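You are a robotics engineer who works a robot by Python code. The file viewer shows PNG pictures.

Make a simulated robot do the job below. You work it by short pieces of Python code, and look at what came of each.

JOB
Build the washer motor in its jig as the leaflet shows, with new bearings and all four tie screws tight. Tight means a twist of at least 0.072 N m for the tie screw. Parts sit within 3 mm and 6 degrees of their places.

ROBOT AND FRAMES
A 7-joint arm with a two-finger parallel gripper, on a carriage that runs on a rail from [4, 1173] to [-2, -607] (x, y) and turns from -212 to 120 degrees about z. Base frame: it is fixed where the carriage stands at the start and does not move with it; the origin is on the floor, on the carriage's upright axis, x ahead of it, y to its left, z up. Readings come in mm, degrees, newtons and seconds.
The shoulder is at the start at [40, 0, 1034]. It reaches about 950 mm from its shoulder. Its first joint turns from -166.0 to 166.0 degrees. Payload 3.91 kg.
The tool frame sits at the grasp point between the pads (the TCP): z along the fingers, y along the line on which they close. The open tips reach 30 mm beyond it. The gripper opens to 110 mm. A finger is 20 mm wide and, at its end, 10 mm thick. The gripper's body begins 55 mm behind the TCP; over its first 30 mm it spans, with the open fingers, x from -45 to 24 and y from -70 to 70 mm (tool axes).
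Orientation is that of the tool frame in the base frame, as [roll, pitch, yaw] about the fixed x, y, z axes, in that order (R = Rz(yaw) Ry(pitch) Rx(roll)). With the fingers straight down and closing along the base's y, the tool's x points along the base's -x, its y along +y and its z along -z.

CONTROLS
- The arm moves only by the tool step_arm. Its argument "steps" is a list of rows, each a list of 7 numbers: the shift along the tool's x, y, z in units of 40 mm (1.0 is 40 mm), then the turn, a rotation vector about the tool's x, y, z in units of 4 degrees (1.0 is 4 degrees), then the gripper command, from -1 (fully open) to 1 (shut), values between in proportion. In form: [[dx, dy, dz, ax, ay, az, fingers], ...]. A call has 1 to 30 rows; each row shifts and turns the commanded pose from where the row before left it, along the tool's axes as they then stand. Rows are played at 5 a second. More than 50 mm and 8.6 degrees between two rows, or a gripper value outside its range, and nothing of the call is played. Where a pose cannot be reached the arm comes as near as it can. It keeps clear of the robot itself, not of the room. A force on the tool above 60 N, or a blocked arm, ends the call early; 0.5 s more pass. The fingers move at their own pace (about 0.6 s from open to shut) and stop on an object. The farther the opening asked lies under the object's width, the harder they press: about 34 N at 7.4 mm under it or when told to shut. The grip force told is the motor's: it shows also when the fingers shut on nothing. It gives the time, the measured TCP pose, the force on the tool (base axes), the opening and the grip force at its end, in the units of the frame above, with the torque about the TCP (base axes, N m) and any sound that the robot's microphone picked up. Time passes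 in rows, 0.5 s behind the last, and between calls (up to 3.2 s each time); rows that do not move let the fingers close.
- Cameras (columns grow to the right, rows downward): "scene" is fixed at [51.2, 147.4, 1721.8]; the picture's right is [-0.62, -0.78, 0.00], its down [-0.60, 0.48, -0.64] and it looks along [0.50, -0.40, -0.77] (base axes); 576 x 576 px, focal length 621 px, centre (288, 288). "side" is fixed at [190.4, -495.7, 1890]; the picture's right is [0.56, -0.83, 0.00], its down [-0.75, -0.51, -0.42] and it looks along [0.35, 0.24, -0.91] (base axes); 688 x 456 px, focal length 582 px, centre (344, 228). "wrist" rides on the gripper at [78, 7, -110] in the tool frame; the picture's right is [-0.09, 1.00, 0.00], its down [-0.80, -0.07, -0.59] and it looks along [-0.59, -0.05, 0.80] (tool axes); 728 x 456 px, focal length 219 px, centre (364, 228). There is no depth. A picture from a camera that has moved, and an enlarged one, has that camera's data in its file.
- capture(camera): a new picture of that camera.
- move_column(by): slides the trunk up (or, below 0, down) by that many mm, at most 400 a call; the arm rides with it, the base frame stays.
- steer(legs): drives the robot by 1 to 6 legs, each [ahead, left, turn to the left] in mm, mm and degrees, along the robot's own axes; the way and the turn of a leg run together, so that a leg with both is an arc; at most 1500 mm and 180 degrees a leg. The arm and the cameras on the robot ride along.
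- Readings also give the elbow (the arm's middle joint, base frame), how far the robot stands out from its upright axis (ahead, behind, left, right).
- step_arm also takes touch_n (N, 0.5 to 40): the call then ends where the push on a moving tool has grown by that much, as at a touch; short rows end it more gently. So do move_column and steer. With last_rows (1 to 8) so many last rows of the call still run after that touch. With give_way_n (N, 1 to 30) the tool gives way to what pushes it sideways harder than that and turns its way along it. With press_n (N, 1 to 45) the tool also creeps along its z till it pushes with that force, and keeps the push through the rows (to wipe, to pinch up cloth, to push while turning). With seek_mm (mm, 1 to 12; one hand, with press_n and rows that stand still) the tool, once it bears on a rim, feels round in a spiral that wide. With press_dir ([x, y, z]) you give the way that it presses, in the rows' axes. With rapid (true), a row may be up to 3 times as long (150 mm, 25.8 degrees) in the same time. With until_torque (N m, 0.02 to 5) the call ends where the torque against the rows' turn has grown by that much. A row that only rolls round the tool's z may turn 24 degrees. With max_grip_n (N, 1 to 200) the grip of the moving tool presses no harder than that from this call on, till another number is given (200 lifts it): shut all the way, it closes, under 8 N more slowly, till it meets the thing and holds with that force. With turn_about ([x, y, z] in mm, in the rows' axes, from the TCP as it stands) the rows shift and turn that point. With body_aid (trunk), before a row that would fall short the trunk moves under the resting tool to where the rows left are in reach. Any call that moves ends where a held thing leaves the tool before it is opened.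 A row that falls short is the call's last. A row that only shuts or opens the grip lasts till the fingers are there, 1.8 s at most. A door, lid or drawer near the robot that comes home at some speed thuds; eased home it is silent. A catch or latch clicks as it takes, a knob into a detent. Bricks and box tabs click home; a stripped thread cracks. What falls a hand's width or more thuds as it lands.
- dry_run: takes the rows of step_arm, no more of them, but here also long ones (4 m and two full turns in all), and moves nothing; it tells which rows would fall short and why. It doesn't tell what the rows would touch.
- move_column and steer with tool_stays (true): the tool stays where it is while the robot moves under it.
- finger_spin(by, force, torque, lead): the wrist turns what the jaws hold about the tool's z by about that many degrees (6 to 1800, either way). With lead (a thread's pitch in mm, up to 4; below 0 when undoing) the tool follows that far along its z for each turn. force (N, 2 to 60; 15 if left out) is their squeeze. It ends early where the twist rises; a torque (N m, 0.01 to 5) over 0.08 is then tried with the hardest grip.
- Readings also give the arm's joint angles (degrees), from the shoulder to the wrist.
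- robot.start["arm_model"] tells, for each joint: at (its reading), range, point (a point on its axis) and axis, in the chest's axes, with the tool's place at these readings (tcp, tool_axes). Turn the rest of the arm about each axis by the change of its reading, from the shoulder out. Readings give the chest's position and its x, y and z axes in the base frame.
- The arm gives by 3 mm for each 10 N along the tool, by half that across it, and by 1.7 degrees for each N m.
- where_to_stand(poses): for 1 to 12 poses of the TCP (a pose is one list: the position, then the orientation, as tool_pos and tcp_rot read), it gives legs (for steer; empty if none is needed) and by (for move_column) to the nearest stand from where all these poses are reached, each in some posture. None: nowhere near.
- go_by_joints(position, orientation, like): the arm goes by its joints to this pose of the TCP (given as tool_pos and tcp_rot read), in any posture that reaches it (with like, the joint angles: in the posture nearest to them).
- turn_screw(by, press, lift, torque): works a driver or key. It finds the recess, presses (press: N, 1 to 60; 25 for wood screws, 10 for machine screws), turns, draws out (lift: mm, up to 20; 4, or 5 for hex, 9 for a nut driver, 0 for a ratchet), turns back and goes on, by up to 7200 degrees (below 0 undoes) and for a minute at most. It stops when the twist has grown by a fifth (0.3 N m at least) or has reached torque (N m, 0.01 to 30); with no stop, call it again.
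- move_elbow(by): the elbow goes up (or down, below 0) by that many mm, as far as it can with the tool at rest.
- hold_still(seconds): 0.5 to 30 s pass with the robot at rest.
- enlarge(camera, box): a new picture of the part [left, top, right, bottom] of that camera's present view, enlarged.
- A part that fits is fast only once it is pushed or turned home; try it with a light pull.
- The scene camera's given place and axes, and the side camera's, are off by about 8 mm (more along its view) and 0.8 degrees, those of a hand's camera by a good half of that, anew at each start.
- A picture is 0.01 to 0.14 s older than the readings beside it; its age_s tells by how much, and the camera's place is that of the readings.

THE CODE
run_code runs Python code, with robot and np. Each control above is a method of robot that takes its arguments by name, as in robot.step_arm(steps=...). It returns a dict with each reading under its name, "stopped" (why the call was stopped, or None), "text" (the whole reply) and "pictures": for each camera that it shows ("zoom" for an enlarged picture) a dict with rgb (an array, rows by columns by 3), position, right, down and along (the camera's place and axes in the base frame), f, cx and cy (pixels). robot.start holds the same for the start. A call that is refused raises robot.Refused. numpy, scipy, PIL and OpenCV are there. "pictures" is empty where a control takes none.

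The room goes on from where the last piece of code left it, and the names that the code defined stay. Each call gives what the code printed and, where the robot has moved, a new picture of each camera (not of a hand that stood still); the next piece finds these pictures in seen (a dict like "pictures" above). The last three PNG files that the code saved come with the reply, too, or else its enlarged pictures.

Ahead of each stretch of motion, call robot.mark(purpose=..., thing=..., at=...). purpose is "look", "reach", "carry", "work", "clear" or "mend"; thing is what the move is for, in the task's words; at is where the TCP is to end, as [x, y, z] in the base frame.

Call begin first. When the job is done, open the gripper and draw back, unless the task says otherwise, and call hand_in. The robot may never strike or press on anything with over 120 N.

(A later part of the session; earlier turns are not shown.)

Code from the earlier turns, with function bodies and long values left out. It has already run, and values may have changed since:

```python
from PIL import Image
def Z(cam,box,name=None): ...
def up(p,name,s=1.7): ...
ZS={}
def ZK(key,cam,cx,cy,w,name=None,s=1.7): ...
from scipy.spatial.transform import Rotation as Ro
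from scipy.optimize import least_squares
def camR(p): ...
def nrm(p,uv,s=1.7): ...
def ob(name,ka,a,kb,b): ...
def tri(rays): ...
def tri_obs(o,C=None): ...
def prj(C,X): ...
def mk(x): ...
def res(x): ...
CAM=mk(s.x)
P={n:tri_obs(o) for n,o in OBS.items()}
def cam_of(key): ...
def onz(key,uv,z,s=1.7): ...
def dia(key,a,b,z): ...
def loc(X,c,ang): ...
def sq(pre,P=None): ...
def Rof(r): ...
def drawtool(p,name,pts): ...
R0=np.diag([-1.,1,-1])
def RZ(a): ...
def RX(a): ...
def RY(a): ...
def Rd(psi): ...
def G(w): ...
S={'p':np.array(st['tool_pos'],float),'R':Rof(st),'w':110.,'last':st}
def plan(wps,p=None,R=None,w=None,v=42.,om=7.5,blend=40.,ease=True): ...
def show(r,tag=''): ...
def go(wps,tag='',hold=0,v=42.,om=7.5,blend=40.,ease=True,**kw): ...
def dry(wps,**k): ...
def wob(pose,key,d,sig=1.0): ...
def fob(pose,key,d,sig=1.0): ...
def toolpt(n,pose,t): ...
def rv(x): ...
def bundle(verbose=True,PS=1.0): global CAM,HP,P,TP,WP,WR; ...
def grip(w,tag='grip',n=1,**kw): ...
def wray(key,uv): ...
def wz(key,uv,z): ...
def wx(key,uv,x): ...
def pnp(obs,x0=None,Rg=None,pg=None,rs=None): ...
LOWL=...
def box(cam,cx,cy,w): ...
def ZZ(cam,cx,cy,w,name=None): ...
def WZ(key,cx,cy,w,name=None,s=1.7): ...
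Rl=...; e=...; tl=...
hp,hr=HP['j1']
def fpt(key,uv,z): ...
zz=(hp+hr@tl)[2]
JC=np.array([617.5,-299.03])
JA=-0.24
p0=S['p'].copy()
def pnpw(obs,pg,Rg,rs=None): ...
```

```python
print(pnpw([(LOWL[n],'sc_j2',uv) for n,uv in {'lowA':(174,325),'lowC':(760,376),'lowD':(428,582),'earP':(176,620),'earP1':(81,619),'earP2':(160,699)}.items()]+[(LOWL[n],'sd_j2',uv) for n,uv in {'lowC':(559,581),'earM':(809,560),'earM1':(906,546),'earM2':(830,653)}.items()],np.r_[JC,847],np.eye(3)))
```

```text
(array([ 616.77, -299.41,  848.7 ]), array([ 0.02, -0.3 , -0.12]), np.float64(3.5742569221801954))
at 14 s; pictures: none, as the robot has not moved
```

```python
p0=S['p'].copy()
r=go([(p0+[0.7,0.3,-3.5],)],'seat',v=2,ease=False,hold=2)
ZK('sc_j3','scene',283,295,110,'c.png')
```

```text
seat pos [616.0, -298.9, 878.9] cmd [ 617.  -298.9  875.4] rot err [-0.2   0.   -0.06] F [-2.6, -1.1, 4.9] T [0.07, 0.01, 0.02] w 45.5 gf 34.2 stopped None
   > mean force: [-2.53, -1.38, 4.31]
   > joints allow a turn about the tool's z of: [220.0, -190.0]
at 15 s; pictures: scene, wrist, side, c.png
```

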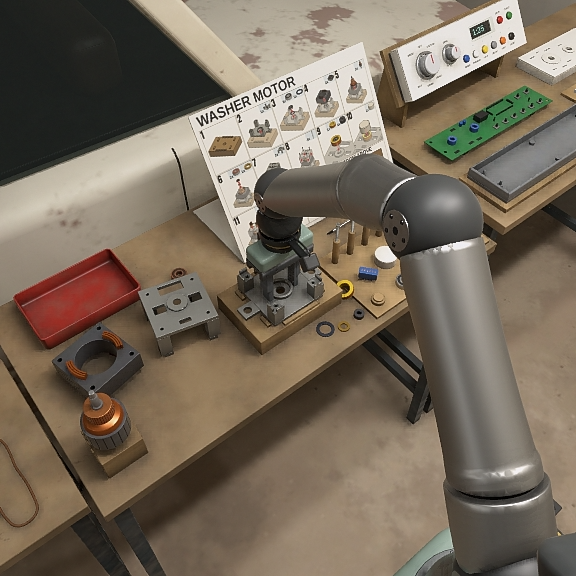

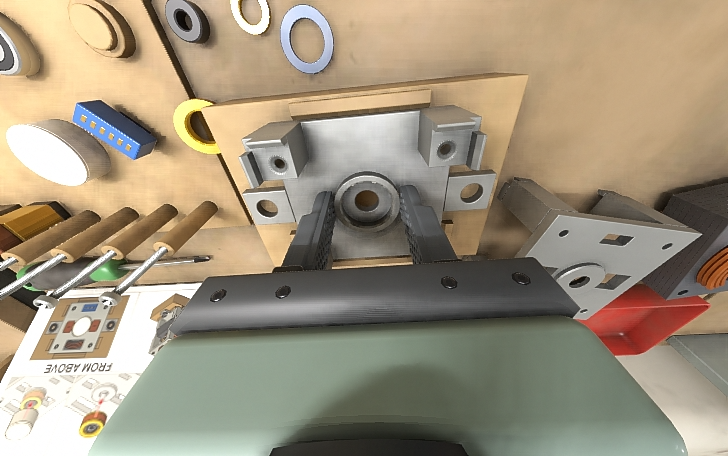

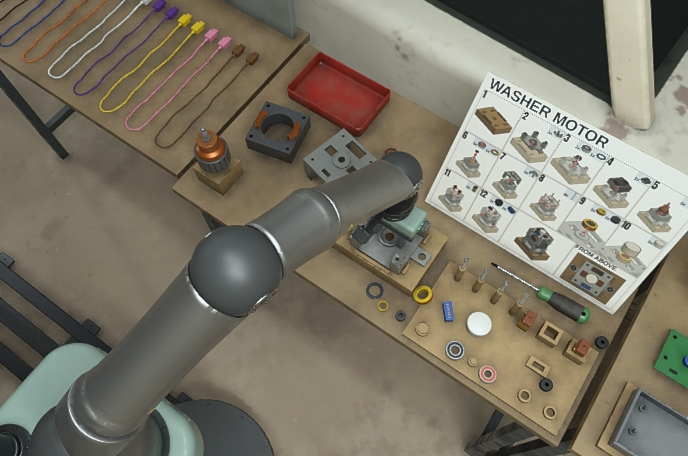

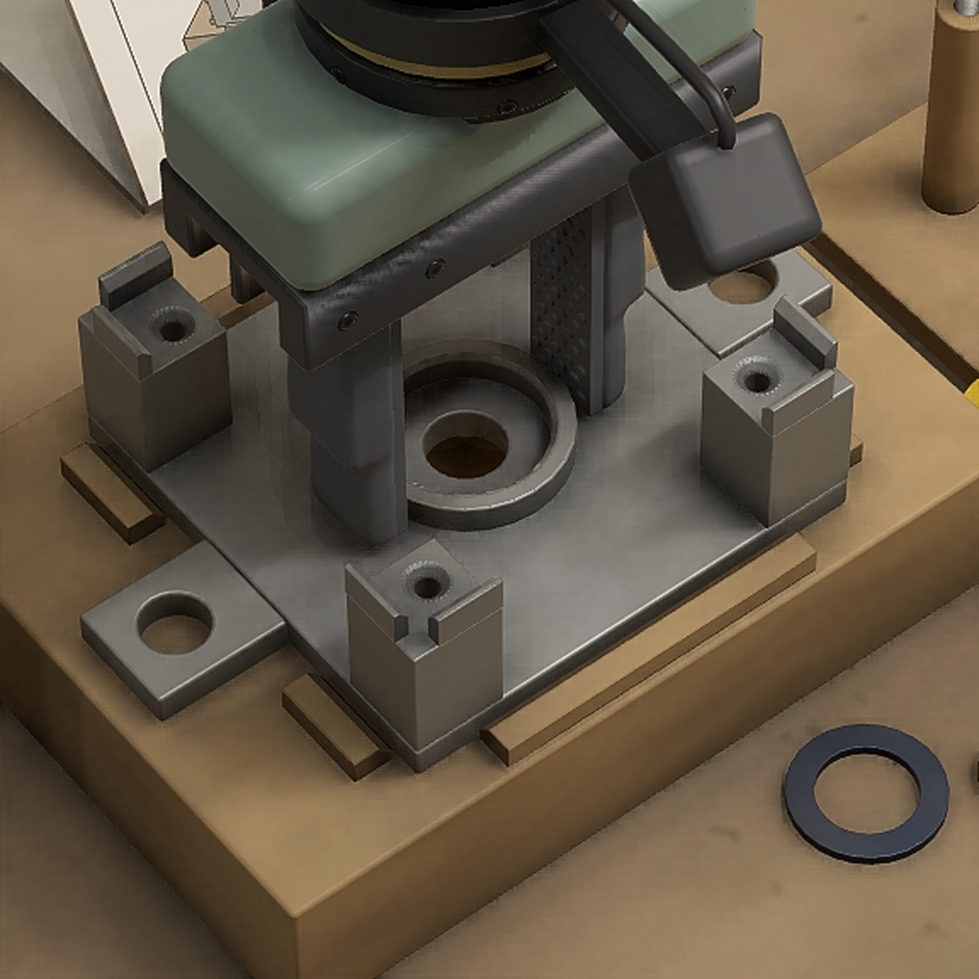

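```python
def intool(key,uv,pose,axis,val):
    C=CAM[cam_of(key)]; hp,hr=HP[pose]
    o=hr.T@(C[0]-hp); d=hr.T@C[1].T@np.r_[nrm(ZS[key],uv),1]
    return o+d*(val-o[axis])/d[axis]
for uv in[(696,438),(690,378),(727,418),(828,296),(859,254),(850,205),(841,150)]:
    print(uv,intool('sd_h1',uv,'h1',1,-62),intool('sd_h1',uv,'h1',0,24))
for uv in[(227,522),(212,462),(866,162),(858,85)]: print('sc',uv,intool('sc_h1',uv,'h1',0,24))
def tri2(ka,a,kb,b): return tri([(CAM[cam_of(k)][0],CAM[cam_of(k)][1].T@np.r_[nrm(ZS[k],uv),1]) for k,uv in((ka,a),(kb,b))])
print('lip',tri2('sc_low',(551,62),'sd_low',(947,271)),tri2('sc_low',(835,369),'sd_low',(679,611)))
print('finger step',intool('sc_h1',(243,640),'h1',0,10),intool('sc_h1',(308,729),'h1',0,10),intool('sc_h1',(826,330),'h1',0,10))
```

```text
(696, 438) [ 30.07 -62.   -75.26] [ 24.   -55.21 -57.9 ]
(690, 378) [ 29.12 -62.   -96.23] [ 24.   -56.29 -81.97]
(727, 418) [ 22.09 -62.   -70.66] [ 24.   -64.08 -76.01]
(828, 296) [ -6.38 -62.   -74.  ] [  24.    -92.49 -152.06]
(859, 254) [-15.31 -62.   -76.52] [  24.   -100.48 -174.77]
(850, 205) [-14.4  -62.   -95.33] [  24.    -99.68 -189.55]
(841, 150) [ -13.68  -62.   -115.34] [  24.    -99.05 -205.9 ]
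sc (227, 522) [ 24.    54.85 -57.14]
sc (212, 462) [ 24.    54.74 -72.73]
sc (866, 162) [ 24.   -54.81 -56.98]
sc (858, 85) [ 24.   -54.9  -76.32]
lip [ 603.86 -149.28  847.13] [ 512.99 -150.29  848.5 ]
finger step [10.   52.81 -4.78] [10.   46.42 27.47] [ 10.   -51.72   1.46]
at 15 s; pictures: none, as the robot has not moved
```

```python
TZ=801.3
robot.mark(purpose='clear',thing='lower end shield',at=[617,-299,930])
p0=S['p'].copy()
r=go([(p0+[-0.5,0,2.5],None,56)],'open',hold=1)
robot.mark(purpose='reach',thing='wave washer',at=[521.9,-329.6,842])
S['p']=np.array([616.5,-299.2,878.3])
r=go([([616.5,-299.2,945],None,54),([521.9,-329.6,945],Rd(15),44),([521.9,-329.6,843],None,43)],'to wave',blend=30)
WZ('w1_a',367,195,140,'a.png')
ZK('sc_low2','scene',283,290,110,'b.png')
ZK('sd_low2','side',392,232,130,'c.png')
```

```text
open pos [615.2, -298.2, 877.7] cmd [ 616.5 -298.9  877.9] rot err [-0.2   0.   -0.06] F [0.8, 0.3, 0.3] T [-0.03, -0.05, -0.01] w 55.5 gf 0.0 stopped None
   > joints allow a turn about the tool's z of: [220.0, -190.0]
to wave pos [520.9, -329.6, 842.9] cmd [ 521.9 -329.6  843. ] rot err [-0.34  0.12  0.  ] F [0.4, -0.5, 1.0] T [0.0, -0.02, 0.03] w 43.1 gf 0.2 stopped None
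   > joints allow a turn about the tool's z of: [260.0, -180.0]
at 18 s; pictures: scene, wrist, side, a.png, b.png, c.png
```

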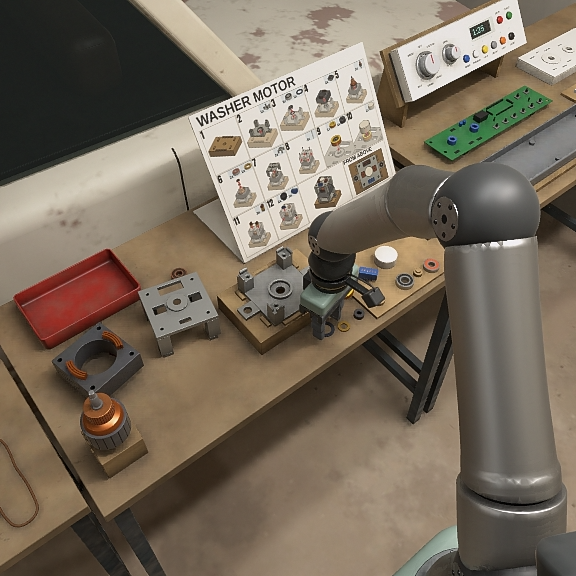

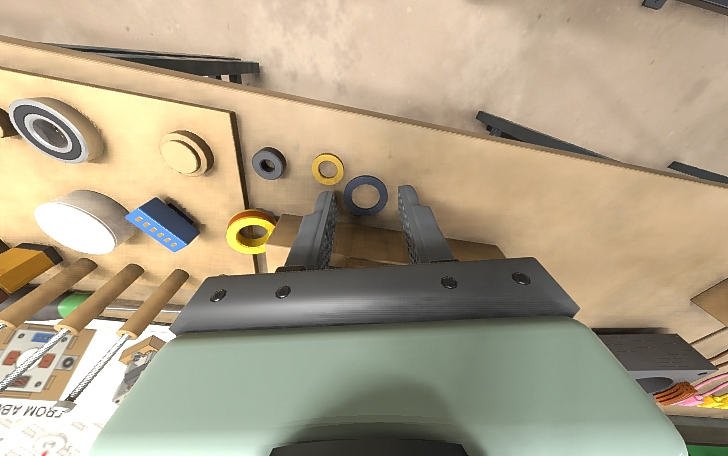

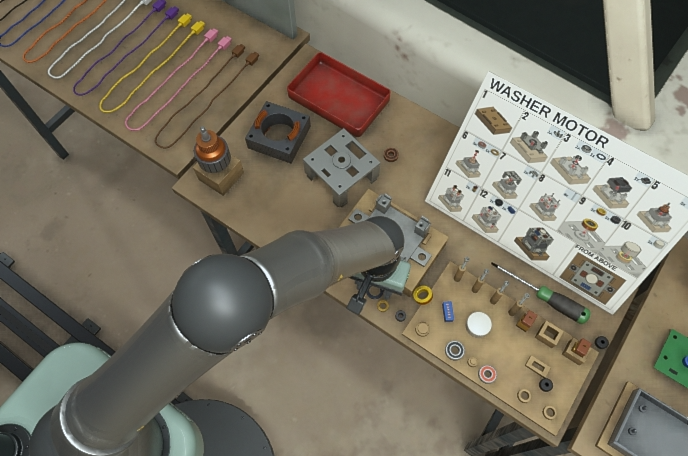

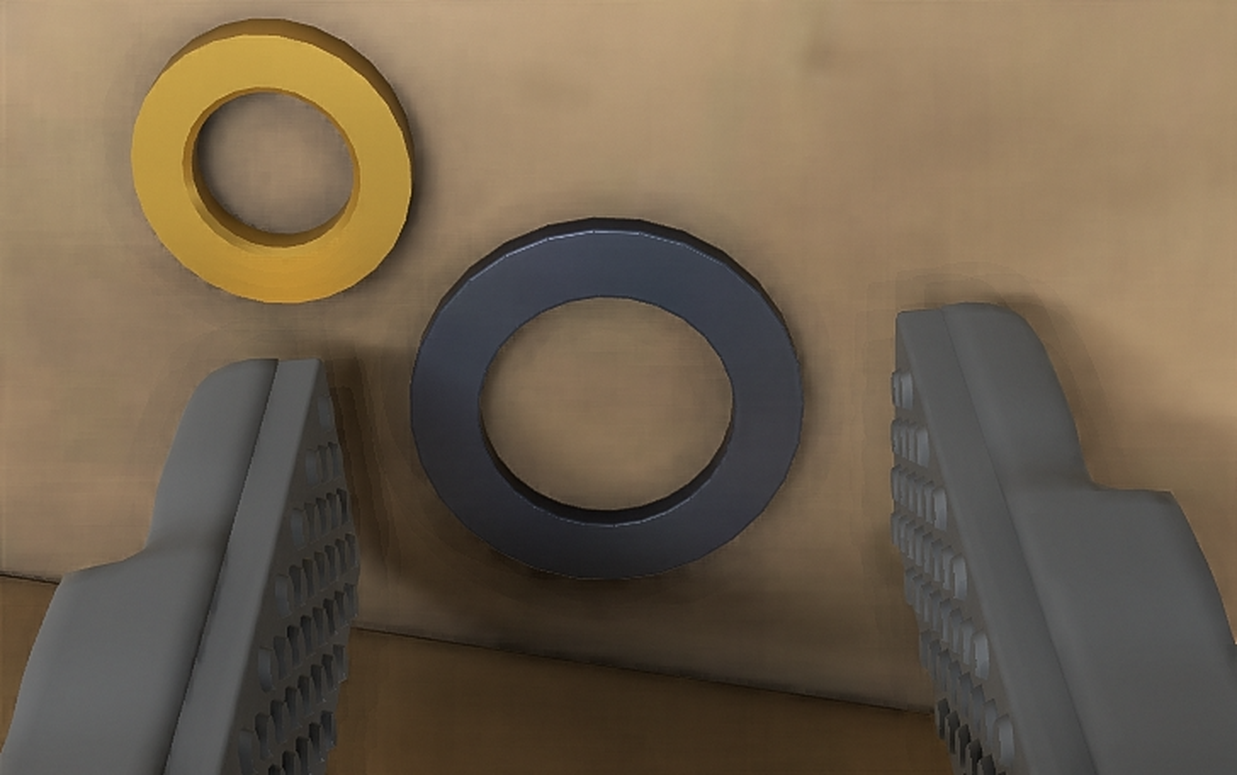

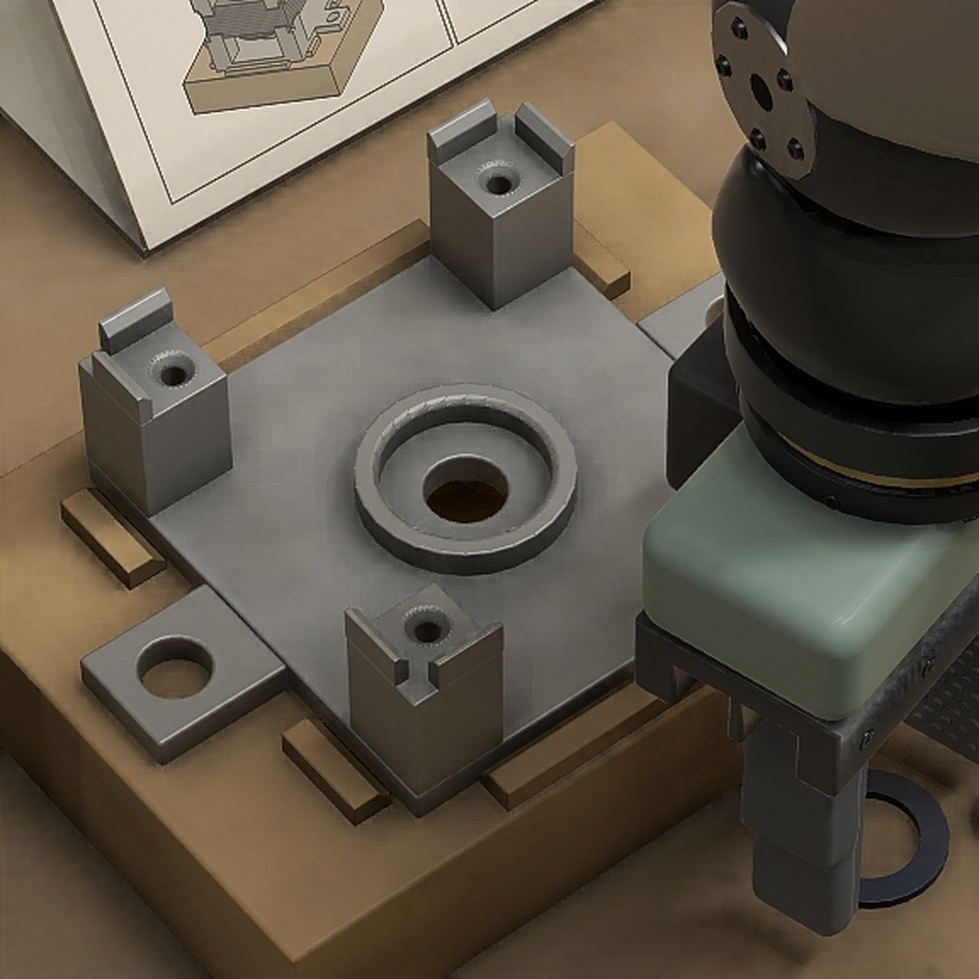

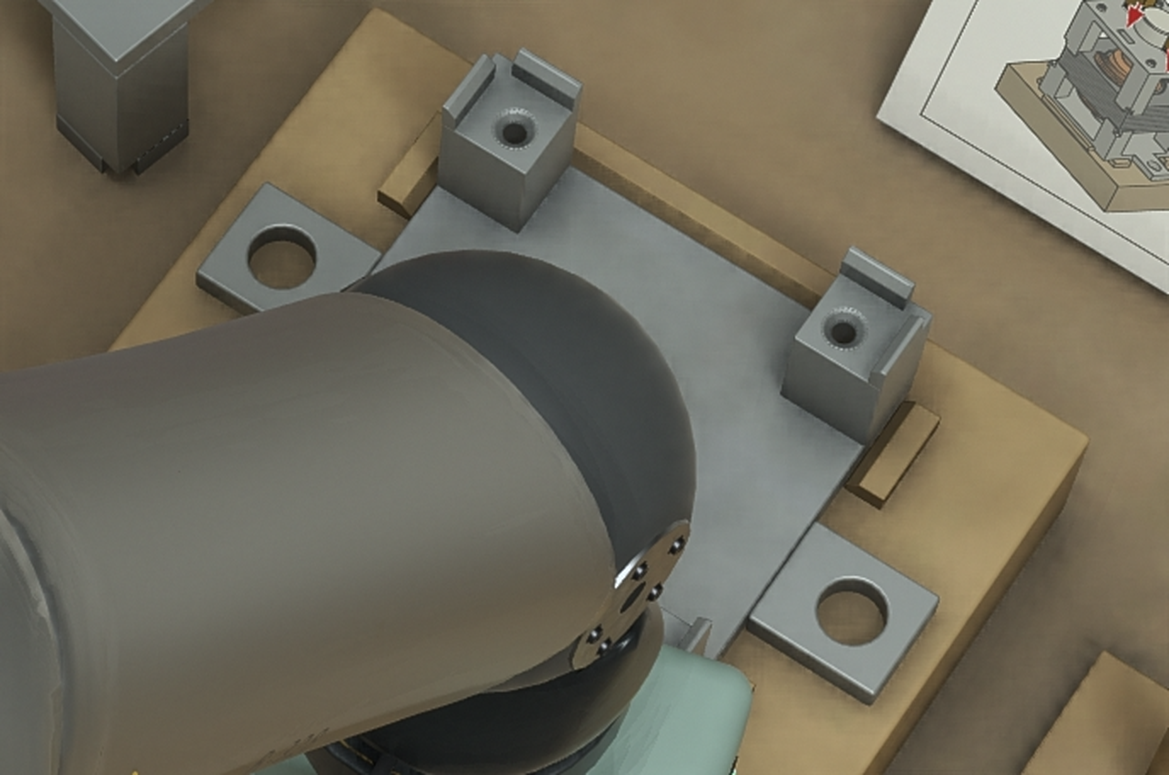

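```python
import cv2
from scipy.ndimage import map_coordinates,gaussian_filter
def circ(r,z=0,c=(0,0),arc=(0,360),n=None):
    n=n or int(max(16,abs(arc[1]-arc[0])/360*min(90,r*8)))
    a=np.radians(np.linspace(arc[0],arc[1],n,endpoint=False))
    return np.c_[c[0]+r*np.cos(a),c[1]+r*np.sin(a),np.full(n,z)],np.c_[-np.sin(a),np.cos(a),np.zeros(n)]
def seg(a,b,n=None):
    a=np.array(a,float);b=np.array(b,float);L=np.linalg.norm(b-a);n=n or int(max(5,min(30,L/1.5)))
    t=np.linspace(.08,.92,n)[:,None]; return a+(b-a)*t,np.tile((b-a)/L,(n,1))
def camfor(key,hand=None):
    if key[:3] in('sc_','sd_'): return CAM[cam_of(key)]
    if hand is None: return (WP,WR)
    return (hand[0]+hand[1]@WP,WR@hand[1].T)
def pix(key,C,X):
    p=ZS[key]; v=(X-C[0])@C[1].T; return v[:,:2]/v[:,2:]*p['f']+[p['cx'],p['cy']]
def efit(views,t,R=None,dof='xyz',rngs=(12,6,3,2),name='a.png',prior=None,quiet=False):
    """views: list of (key,[elements]); pose object->tool (wrist keys) or ->world (fixed keys)."""
    t=np.array(t,float);R=np.eye(3) if R is None else R.copy();t0=t.copy();Rs=R.copy()
    idx=['xyzabc'.index(c) for c in dof]
    V=[]
    for key,els in views:
        X=np.vstack([e[0] for e in els]);T=np.vstack([e[1] for e in els])
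        V.append((key,X,T,gaussian_filter(np.sqrt(ZS[key]['rgb'].astype(float))*16,(.7,.7,0)),camfor(key)))
    for rg in rngs:
        M=[]
        for key,X,T,im,C in V:
            u=pix(key,C,X@R.T+t);tt=pix(key,C,(X+.05*T)@R.T+t)-u;tt/=np.linalg.norm(tt,axis=1)[:,None];nn=np.c_[tt[:,1],-tt[:,0]]
            sN=np.arange(-rg-1,rg+1.01,.25);prof=0
            for d in(-2,-1,0,1,2):
                q=u[:,None]+nn[:,None]*sN[None,:,None]+tt[:,None]*d-.5
                prof=prof+np.stack([map_coordinates(im[...,c],[q[...,1],q[...,0]],order=1,mode='nearest') for c in range(3)],-1)/5
            g=np.linalg.norm(prof[:,4:]-prof[:,:-4],axis=2);sM=sN[2:-2]
            k=np.argmax(g*np.exp(-.5*(sM/(rg*1.1))**2),1);gm=g[np.arange(len(k)),k]
            ok=(gm>3.5)&(k>0)&(k<len(sM)-1)&(u[:,0]>3)&(u[:,1]>3)&(u[:,0]<im.shape[1]-3)&(u[:,1]<im.shape[0]-3)
            M.append((key,C,X[ok],(u+nn*sM[k][:,None])[ok],nn[ok]))
        def f(x):
            y=np.zeros(6);y[idx]=x;Rn=rv(y[3:])@R
            r=np.concatenate([((pix(key,C,X@Rn.T+t+y[:3])-e)*nn).sum(1) for key,C,X,e,nn in M])
            if prior is not None:
                d=np.r_[t+y[:3]-t0,np.degrees(Ro.from_matrix(Rn@Rs.T).as_rotvec())]; r=np.r_[r,d/np.array(prior)]
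            return r
        q=least_squares(f,np.zeros(len(idx)),loss='cauchy',f_scale=max(.5,rg/4))
        y=np.zeros(6);y[idx]=q.x;R=rv(y[3:])@R;t=t+y[:3]
    ims=[]
    for key,X,T,im,C in V:
        H,W=im.shape[:2];o=cv2.resize(np.ascontiguousarray(ZS[key]['rgb']),(int(W*1.7),int(H*1.7)),interpolation=cv2.INTER_CUBIC)
        for u in pix(key,C,X@R.T+t)*1.7: cv2.circle(o,(int(round(u[0]*4-2)),int(round(u[1]*4-2))),5,(255,0,255),-1,cv2.LINE_AA,2)
        ims.append(o)
    if name:
        for o,nm in zip(ims,[name,'y'+name,'z'+name]): Image.fromarray(o).save(nm)
    if not quiet: print('fit',t,'rot',np.degrees(Ro.from_matrix(R@Rs.T).as_rotvec()),'inl',int((np.abs(q.fun)<.8).sum()),'/',sum(len(v[1]) for v in V))
    return t,R
def circ_from(key,uvs,z):
    """circle through hand-picked rim points on the plane z (tool frame for wrist keys, world for fixed)"""
    C=camfor(key);Q=[]
    for uv in uvs:
        d=C[1].T@np.r_[nrm(ZS[key],uv),1];Q.append((C[0]+d*(z-C[0][2])/d[2])[:2])
    Q=np.array(Q);sol=np.linalg.lstsq(np.c_[2*Q,np.ones(len(Q))],(Q**2).sum(1),rcond=None)[0]
    return np.r_[sol[:2],z],np.sqrt(sol[2]+sol[:2]@sol[:2])
print(circ_from('w1_a',[(411,400),(610,230),(803,405),(607,579)],39.4),circ_from('w1_a',[(479,410),(610,297),(737,410),(607,526)],39.4))
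print(circ_from('w1_a',[(131,160),(265,33),(411,180),(290,304)],38))
print(pnpw([(LOWL[n],'sc_low2',uv) for n,uv in {'lowA':(173,372),'lowB':(499,181),'lowD':(427,629),'earP':(175,667)}.items()]+[(LOWL[n],'sd_low2',uv) for n,uv in {'lowA':(516,129),'lowB':(845,329),'earM':(853,611),'earP':(282,257)}.items()],np.r_[JC,847],np.eye(3)))
t,_=efit([('w1_a',[circ(17.1,0,arc=(60,300)),circ(11.1,0,arc=(-70,70))])],[0,0,39.4])
```

```text
(array([-2.3 , -0.91, 39.4 ]), np.float64(16.89006110710582)) (array([-2.41, -0.83, 39.4 ]), np.float64(11.121577452504189))
(array([ 22.04, -25.48,  38.  ]), np.float64(11.038499139705308))
(array([ 617.02, -299.34,  847.84]), array([ 0.06, -0.43, -0.19]), np.float64(2.6625713588654265))
fit [-2.98 -0.98 40.53] rot [0. 0. 0.] inl 87 / 94
at 18 s; pictures: a.png
```

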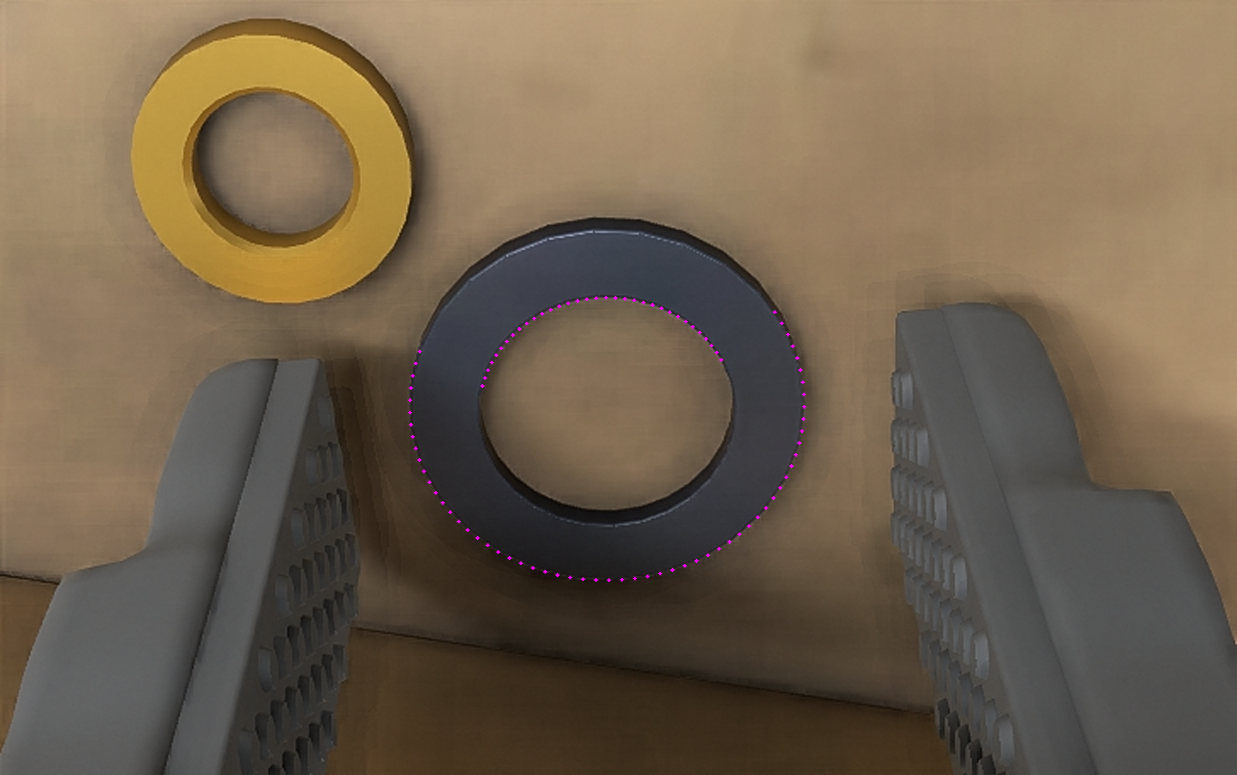

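```python
def tv(dx,dy,dz): return S['p']+S['R']@np.array([dx,dy,dz],float)
robot.mark(purpose='reach',thing='wave washer',at=[521.9,-329.6,831.3])
r=go([(tv(-2.4,-0.9,6),None,41),(tv(-2.4,-0.9,14),None,41)],'touch',v=3,blend=2,ease=False,touch_n=3)
WZ('w2_a',367,205,130,'a.png')
```

```text
touch pos [524.8, -329.1, 831.2] cmd [ 524.8 -329.1  831.2] rot err [-0.34  0.12  0.  ] F [-0.8, 0.7, 0.3] T [0.02, 0.01, 0.01] w 41.0 gf 0.1 stopped stopped in row 5: the force on the tool changed by as much as was asked; the commanded pose now lies on the row's line, as far along as the tool got
   > joints allow a turn about the tool's z of: [250.0, -180.0]
   > stopped in row 5: the force on the tool changed by as much as was asked; the commanded pose now lies on the row's line, as far along as the tool got
at 19 s; pictures: scene, wrist, side, a.png
```

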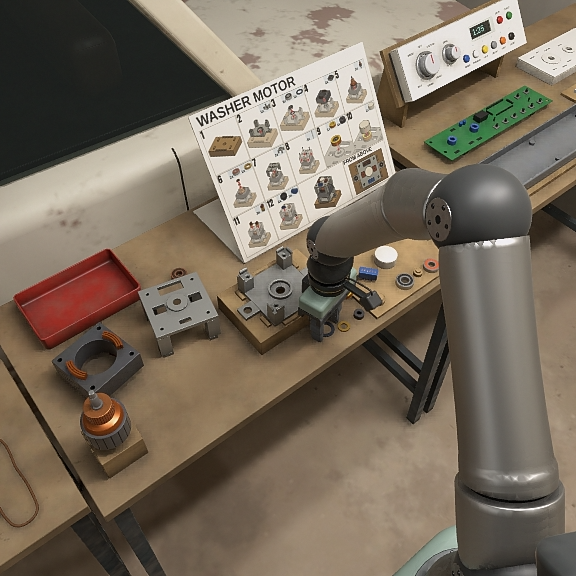

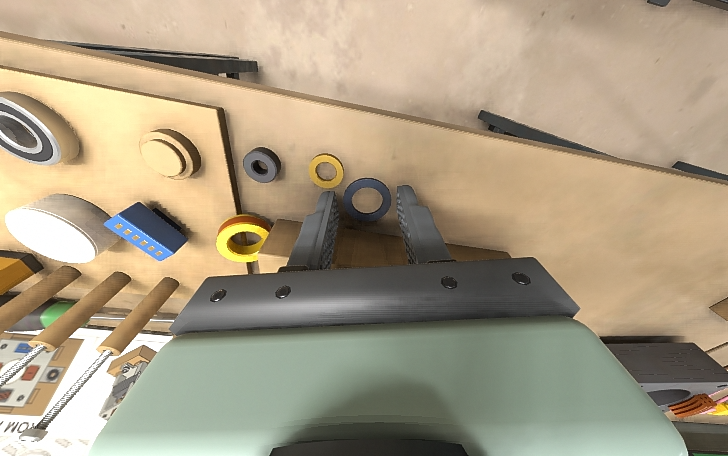

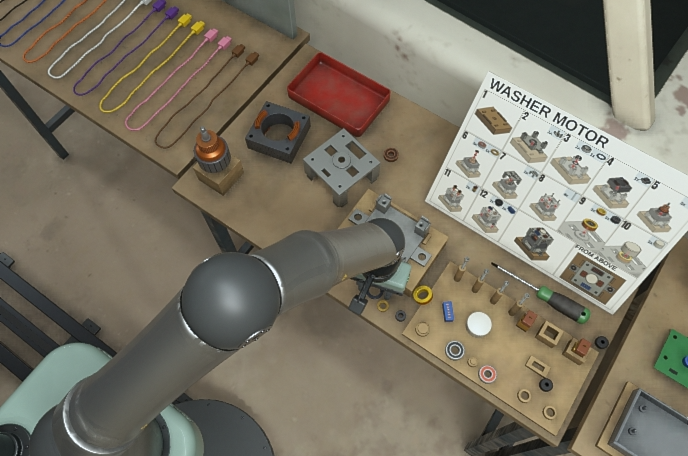

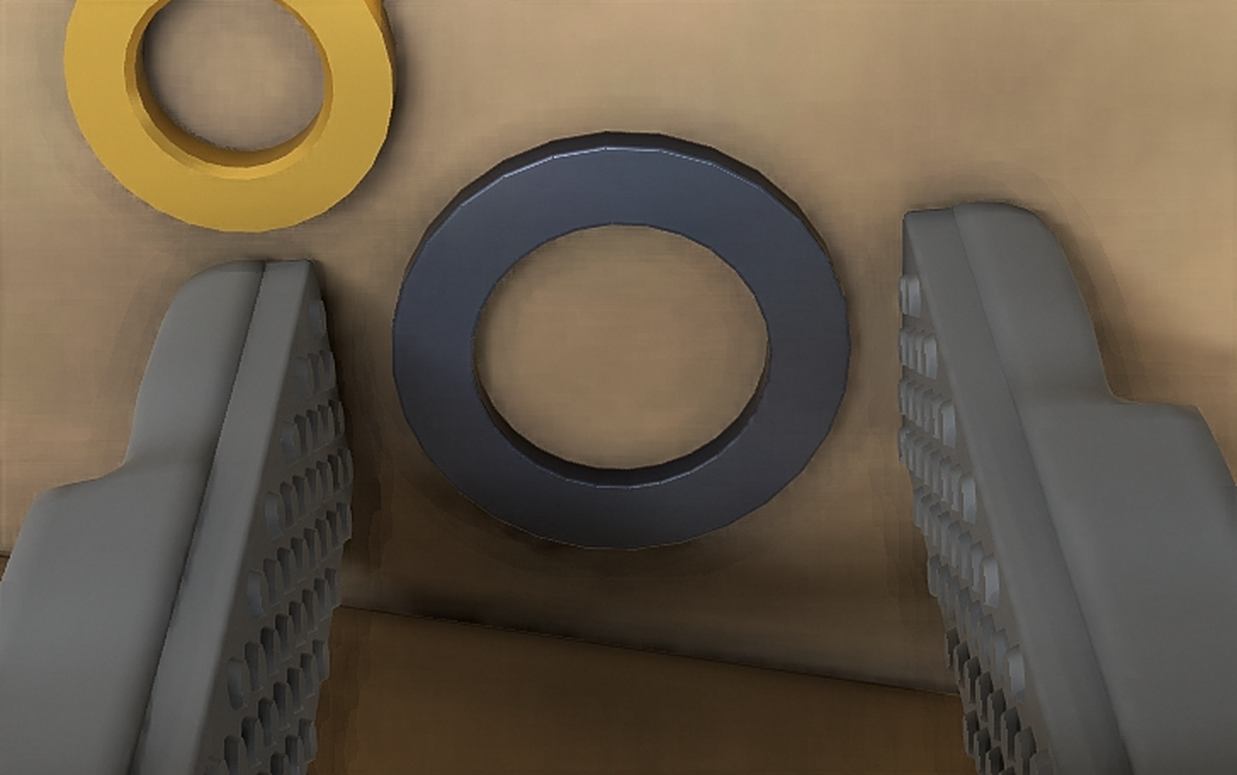

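```python
WAVE=[circ(17.0,0,arc=(60,300)),circ(11.1,0,arc=(-70,70))]
t,_=efit([('w2_a',WAVE)],[0,0,27.7],name=None)
r=robot.step_arm(steps=[[0,0,0.3/40,0,0,0,G(41)],[0,0,0,0,0,0,G(24)]]); S['w']=24.; show(r,'grip')
WZ('w3_a',367,205,130)
t,_=efit([('w3_a',WAVE)],[0,0,27.7])
```

```text
fit [ 0.97  0.36 27.05] rot [0. 0. 0.] inl 85 / 94
grip pos [524.8, -329.1, 831.2] cmd [ 524.8 -329.1  831.2] rot err [-0.34  0.12  0.  ] F [0.4, 0.7, 0.9] T [0.02, -0.02, -0.04] w 32.4 gf 27.5 stopped None
   > joints allow a turn about the tool's z of: [250.0, -180.0]
fit [ 1.11  0.   26.69] rot [0. 0. 0.] inl 71 / 94
at 20 s; pictures: scene, wrist, side, a.png
```

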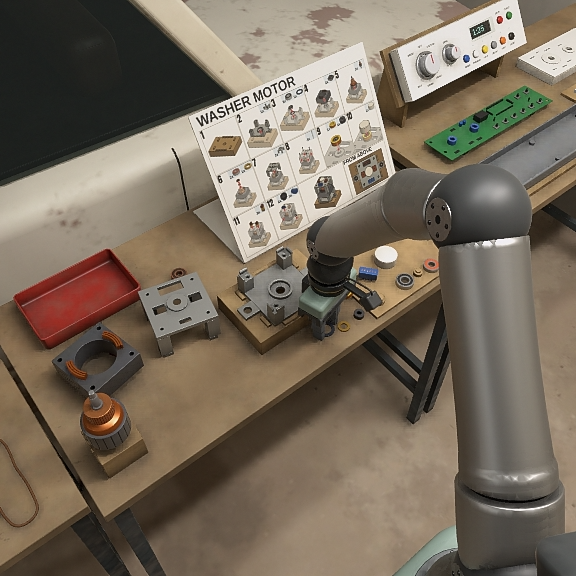

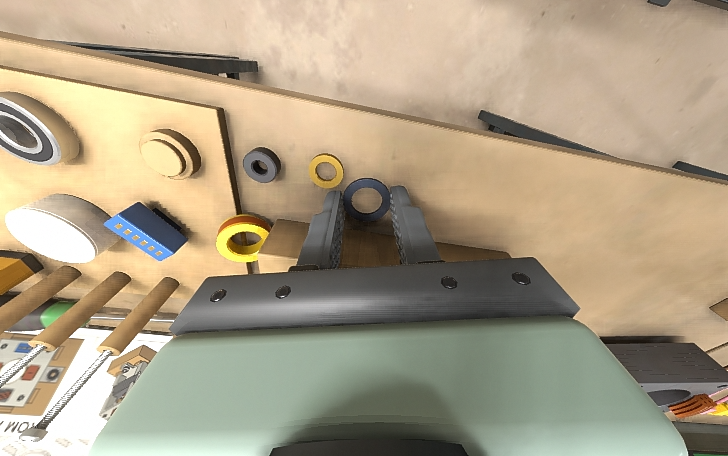

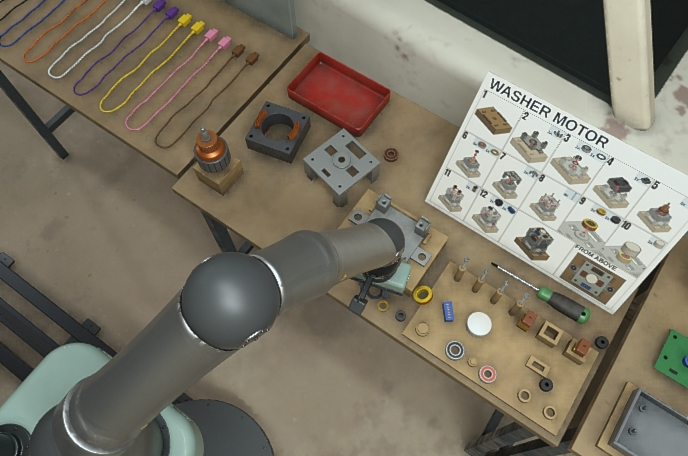

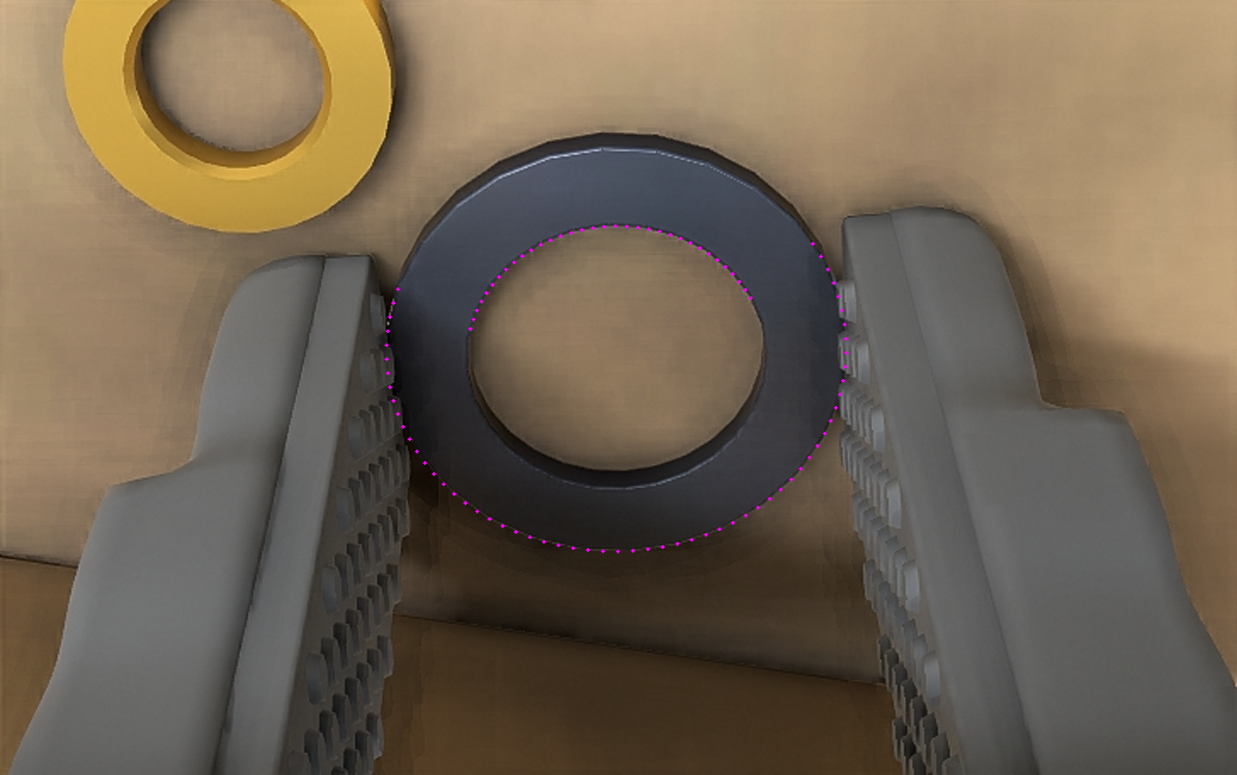

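```python
MC=np.array([617.0,-299.3]); ZP=847.9
S['p']=np.array([522.9,-329.35,830.9])
def tcp_for(pt,Rm,off): return np.array(pt,float)-Rm@np.array(off,float)
robot.mark(purpose='carry',thing='wave washer',at=[618,-299,885])
Rm=Rd(15); q=tcp_for([*MC,ZP+6.7+9],Rm,[1,0,27])
r=go([([522.9,-329.35,945],),([q[0],q[1],945],Rm),(q,)],'to seat',blend=30)
WZ('w4_a',367,195,140,'a.png')
```

```text
to seat pos [621.8, -296.5, 888.6] cmd [ 617.97 -299.04  890.6 ] rot err [-0.32  0.02  0.  ] F [-0.3, 1.1, -0.6] T [-0.01, 0.01, -0.04] w 32.4 gf 27.7 stopped None
   > joints allow a turn about the tool's z of: [240.0, -180.0]
at 22 s; pictures: scene, wrist, side, a.png
```

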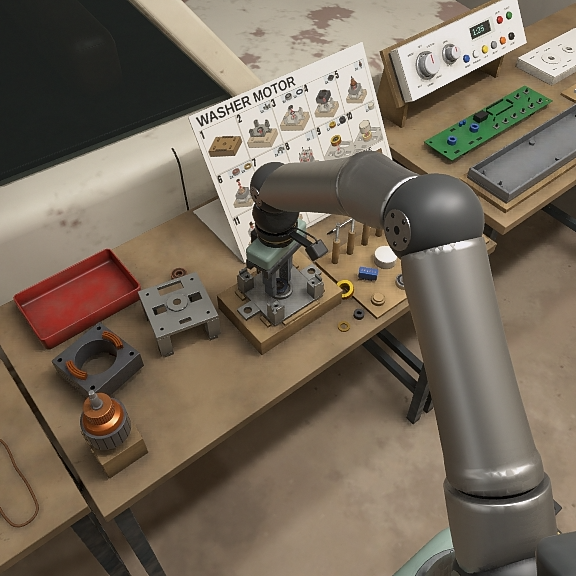

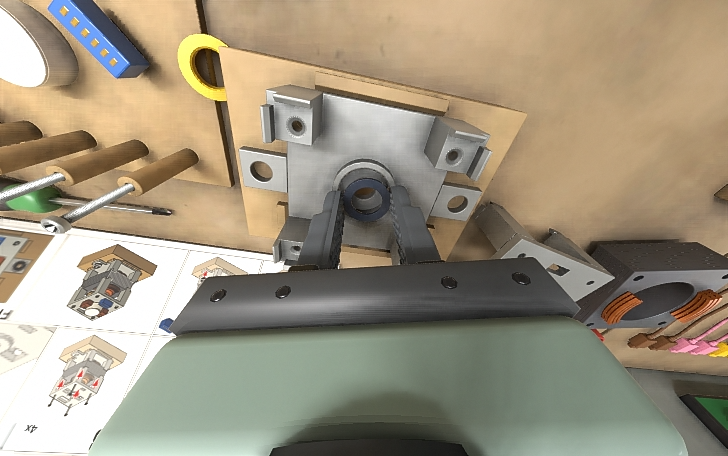

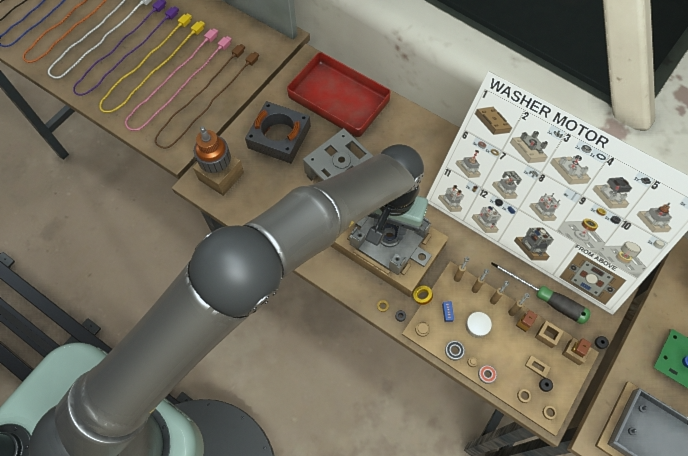

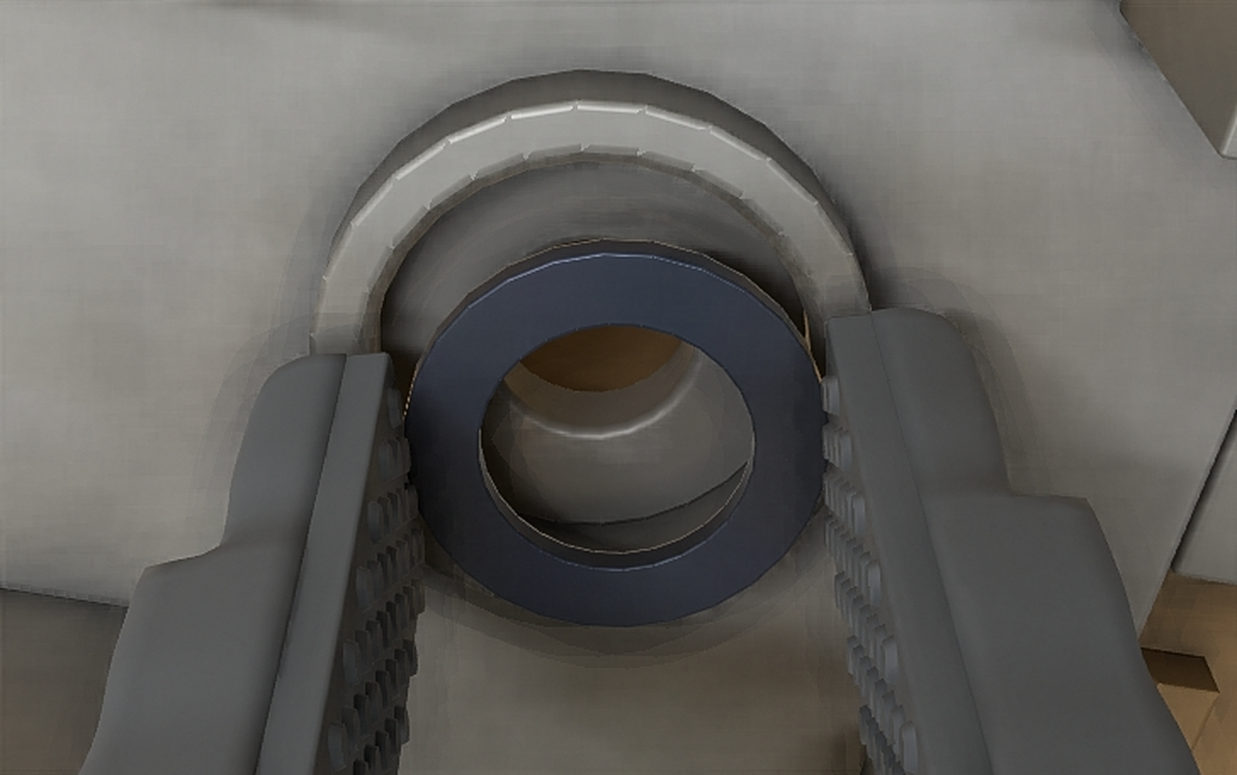

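```python
def rect(x0,x1,y0,y1,z,sides='nsew'):
    d={'n':seg((x1,y0,z),(x1,y1,z)),'s':seg((x0,y0,z),(x0,y1,z)),'w':seg((x0,y1,z),(x1,y1,z)),'e':seg((x0,y0,z),(x1,y0,z))}
    return [d[k] for k in sides]
def guess(pos,ang,r=None):
    r=r or S['last']; hr=Rof(r); hp=np.array(r['tool_pos'])
    return hr.T@(np.array(pos,float)-hp),hr.T@RZ(ang)
def hand_from(t,Rm,pos,ang):
    hr=RZ(ang)@Rm.T; return np.array(pos)-hr@t,hr
WZ('w4_b',367,180,300)
LOWM=[circ(7.55,0,(0,74.4)),circ(7.55,0,(0,-74.4)),circ(23,0,arc=(140,240)),circ(5.2,30.65,(-42.15,42.15)),circ(5.2,30.65,(-42.15,-42.15)),
      seg((13.8,58,0),(13.8,88,0)),seg((13.8,-58,0),(13.8,-88,0)),seg((-13.8,88.2,0),(13.8,88.2,0)),seg((-13.8,-88.2,0),(13.8,-88.2,0))]
t0,Rg=guess([*MC,ZP],-0.2)
t,Rm_=efit([('w4_b',LOWM)],t0,Rg,'xyzabc',rngs=(8,5,3,2),prior=[5,5,5,.15,.15,.3])
hp,hr=hand_from(t,Rm_,[*MC,ZP],-0.2); print('hand',hp,'read',S['last']['tool_pos'])
tw,_=efit([('w4_a',WAVE)],[1,0,27],name=None)
print('washer world',hp+hr@tw)
```

```text
fit [ 4.46 -1.55 40.88] rot [-0.09 -0.03 -0.1 ] inl 261 / 303
hand [ 620.93 -296.37  888.76] read [621.8, -296.5, 888.6]
fit [ 1.12  0.07 26.79] rot [0. 0. 0.] inl 71 / 94
washer world [ 619.82 -296.78  861.97]
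at 22 s; pictures: a.png
```

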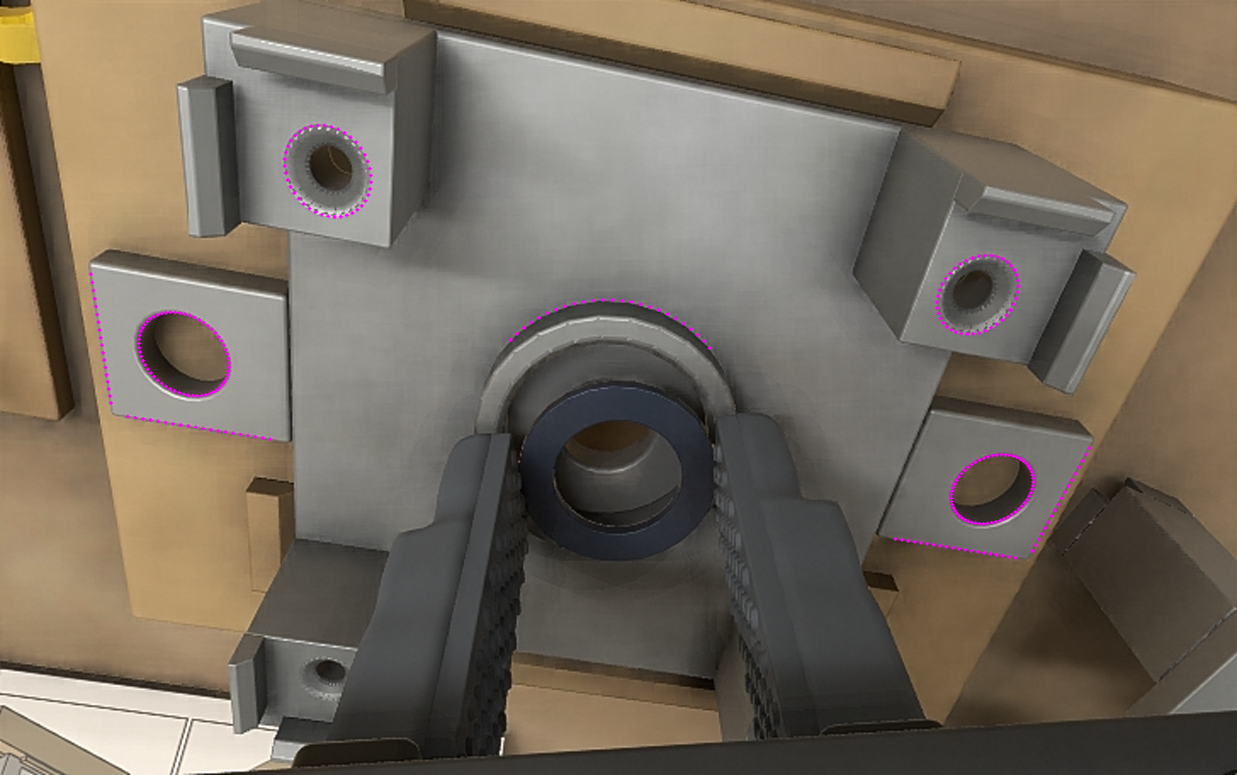

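```python
def loc_low(key='tmp_l',name=None,model=None):
    WZ(key,367,180,300)
    t0,Rg=guess([*MC,ZP],-0.2)
    t,Rm_=efit([(key,model or LOWM)],t0,Rg,'xyzabc',rngs=(8,5,3,2),prior=[5,5,5,.15,.15,.3],name=name)
    hp,hr=hand_from(t,Rm_,[*MC,ZP],-0.2); print('hand',hp,'read',S['last']['tool_pos']); return hp,hr
S['p']=hp.copy()
r=go([(hp+[-2.7,-2.4,-3.2],)],'align',hold=1)
hp,hr=loc_low()
WZ('w5_a',367,195,140)
tw,_=efit([('w5_a',WAVE)],[1,0,27],name='a.png')
print('washer world',hp+hr@tw)
```

```text
align pos [617.9, -299.7, 886.3] cmd [ 618.23 -298.77  885.56] rot err [-0.34  0.12  0.  ] F [0.3, 0.0, 1.2] T [-0.03, -0.01, 0.0] w 32.4 gf 28.1 stopped None
   > joints allow a turn about the tool's z of: [240.0, -180.0]
fit [-0.15  0.15 38.37] rot [-0.09  0.14 -0.13] inl 248 / 303
hand [ 616.86 -299.22  886.27] read [617.9, -299.7, 886.3]
fit [ 1.01  0.03 26.96] rot [0. 0. 0.] inl 67 / 94
washer world [ 615.9  -299.63  859.31]
at 23 s; pictures: scene, wrist, side, a.png
```

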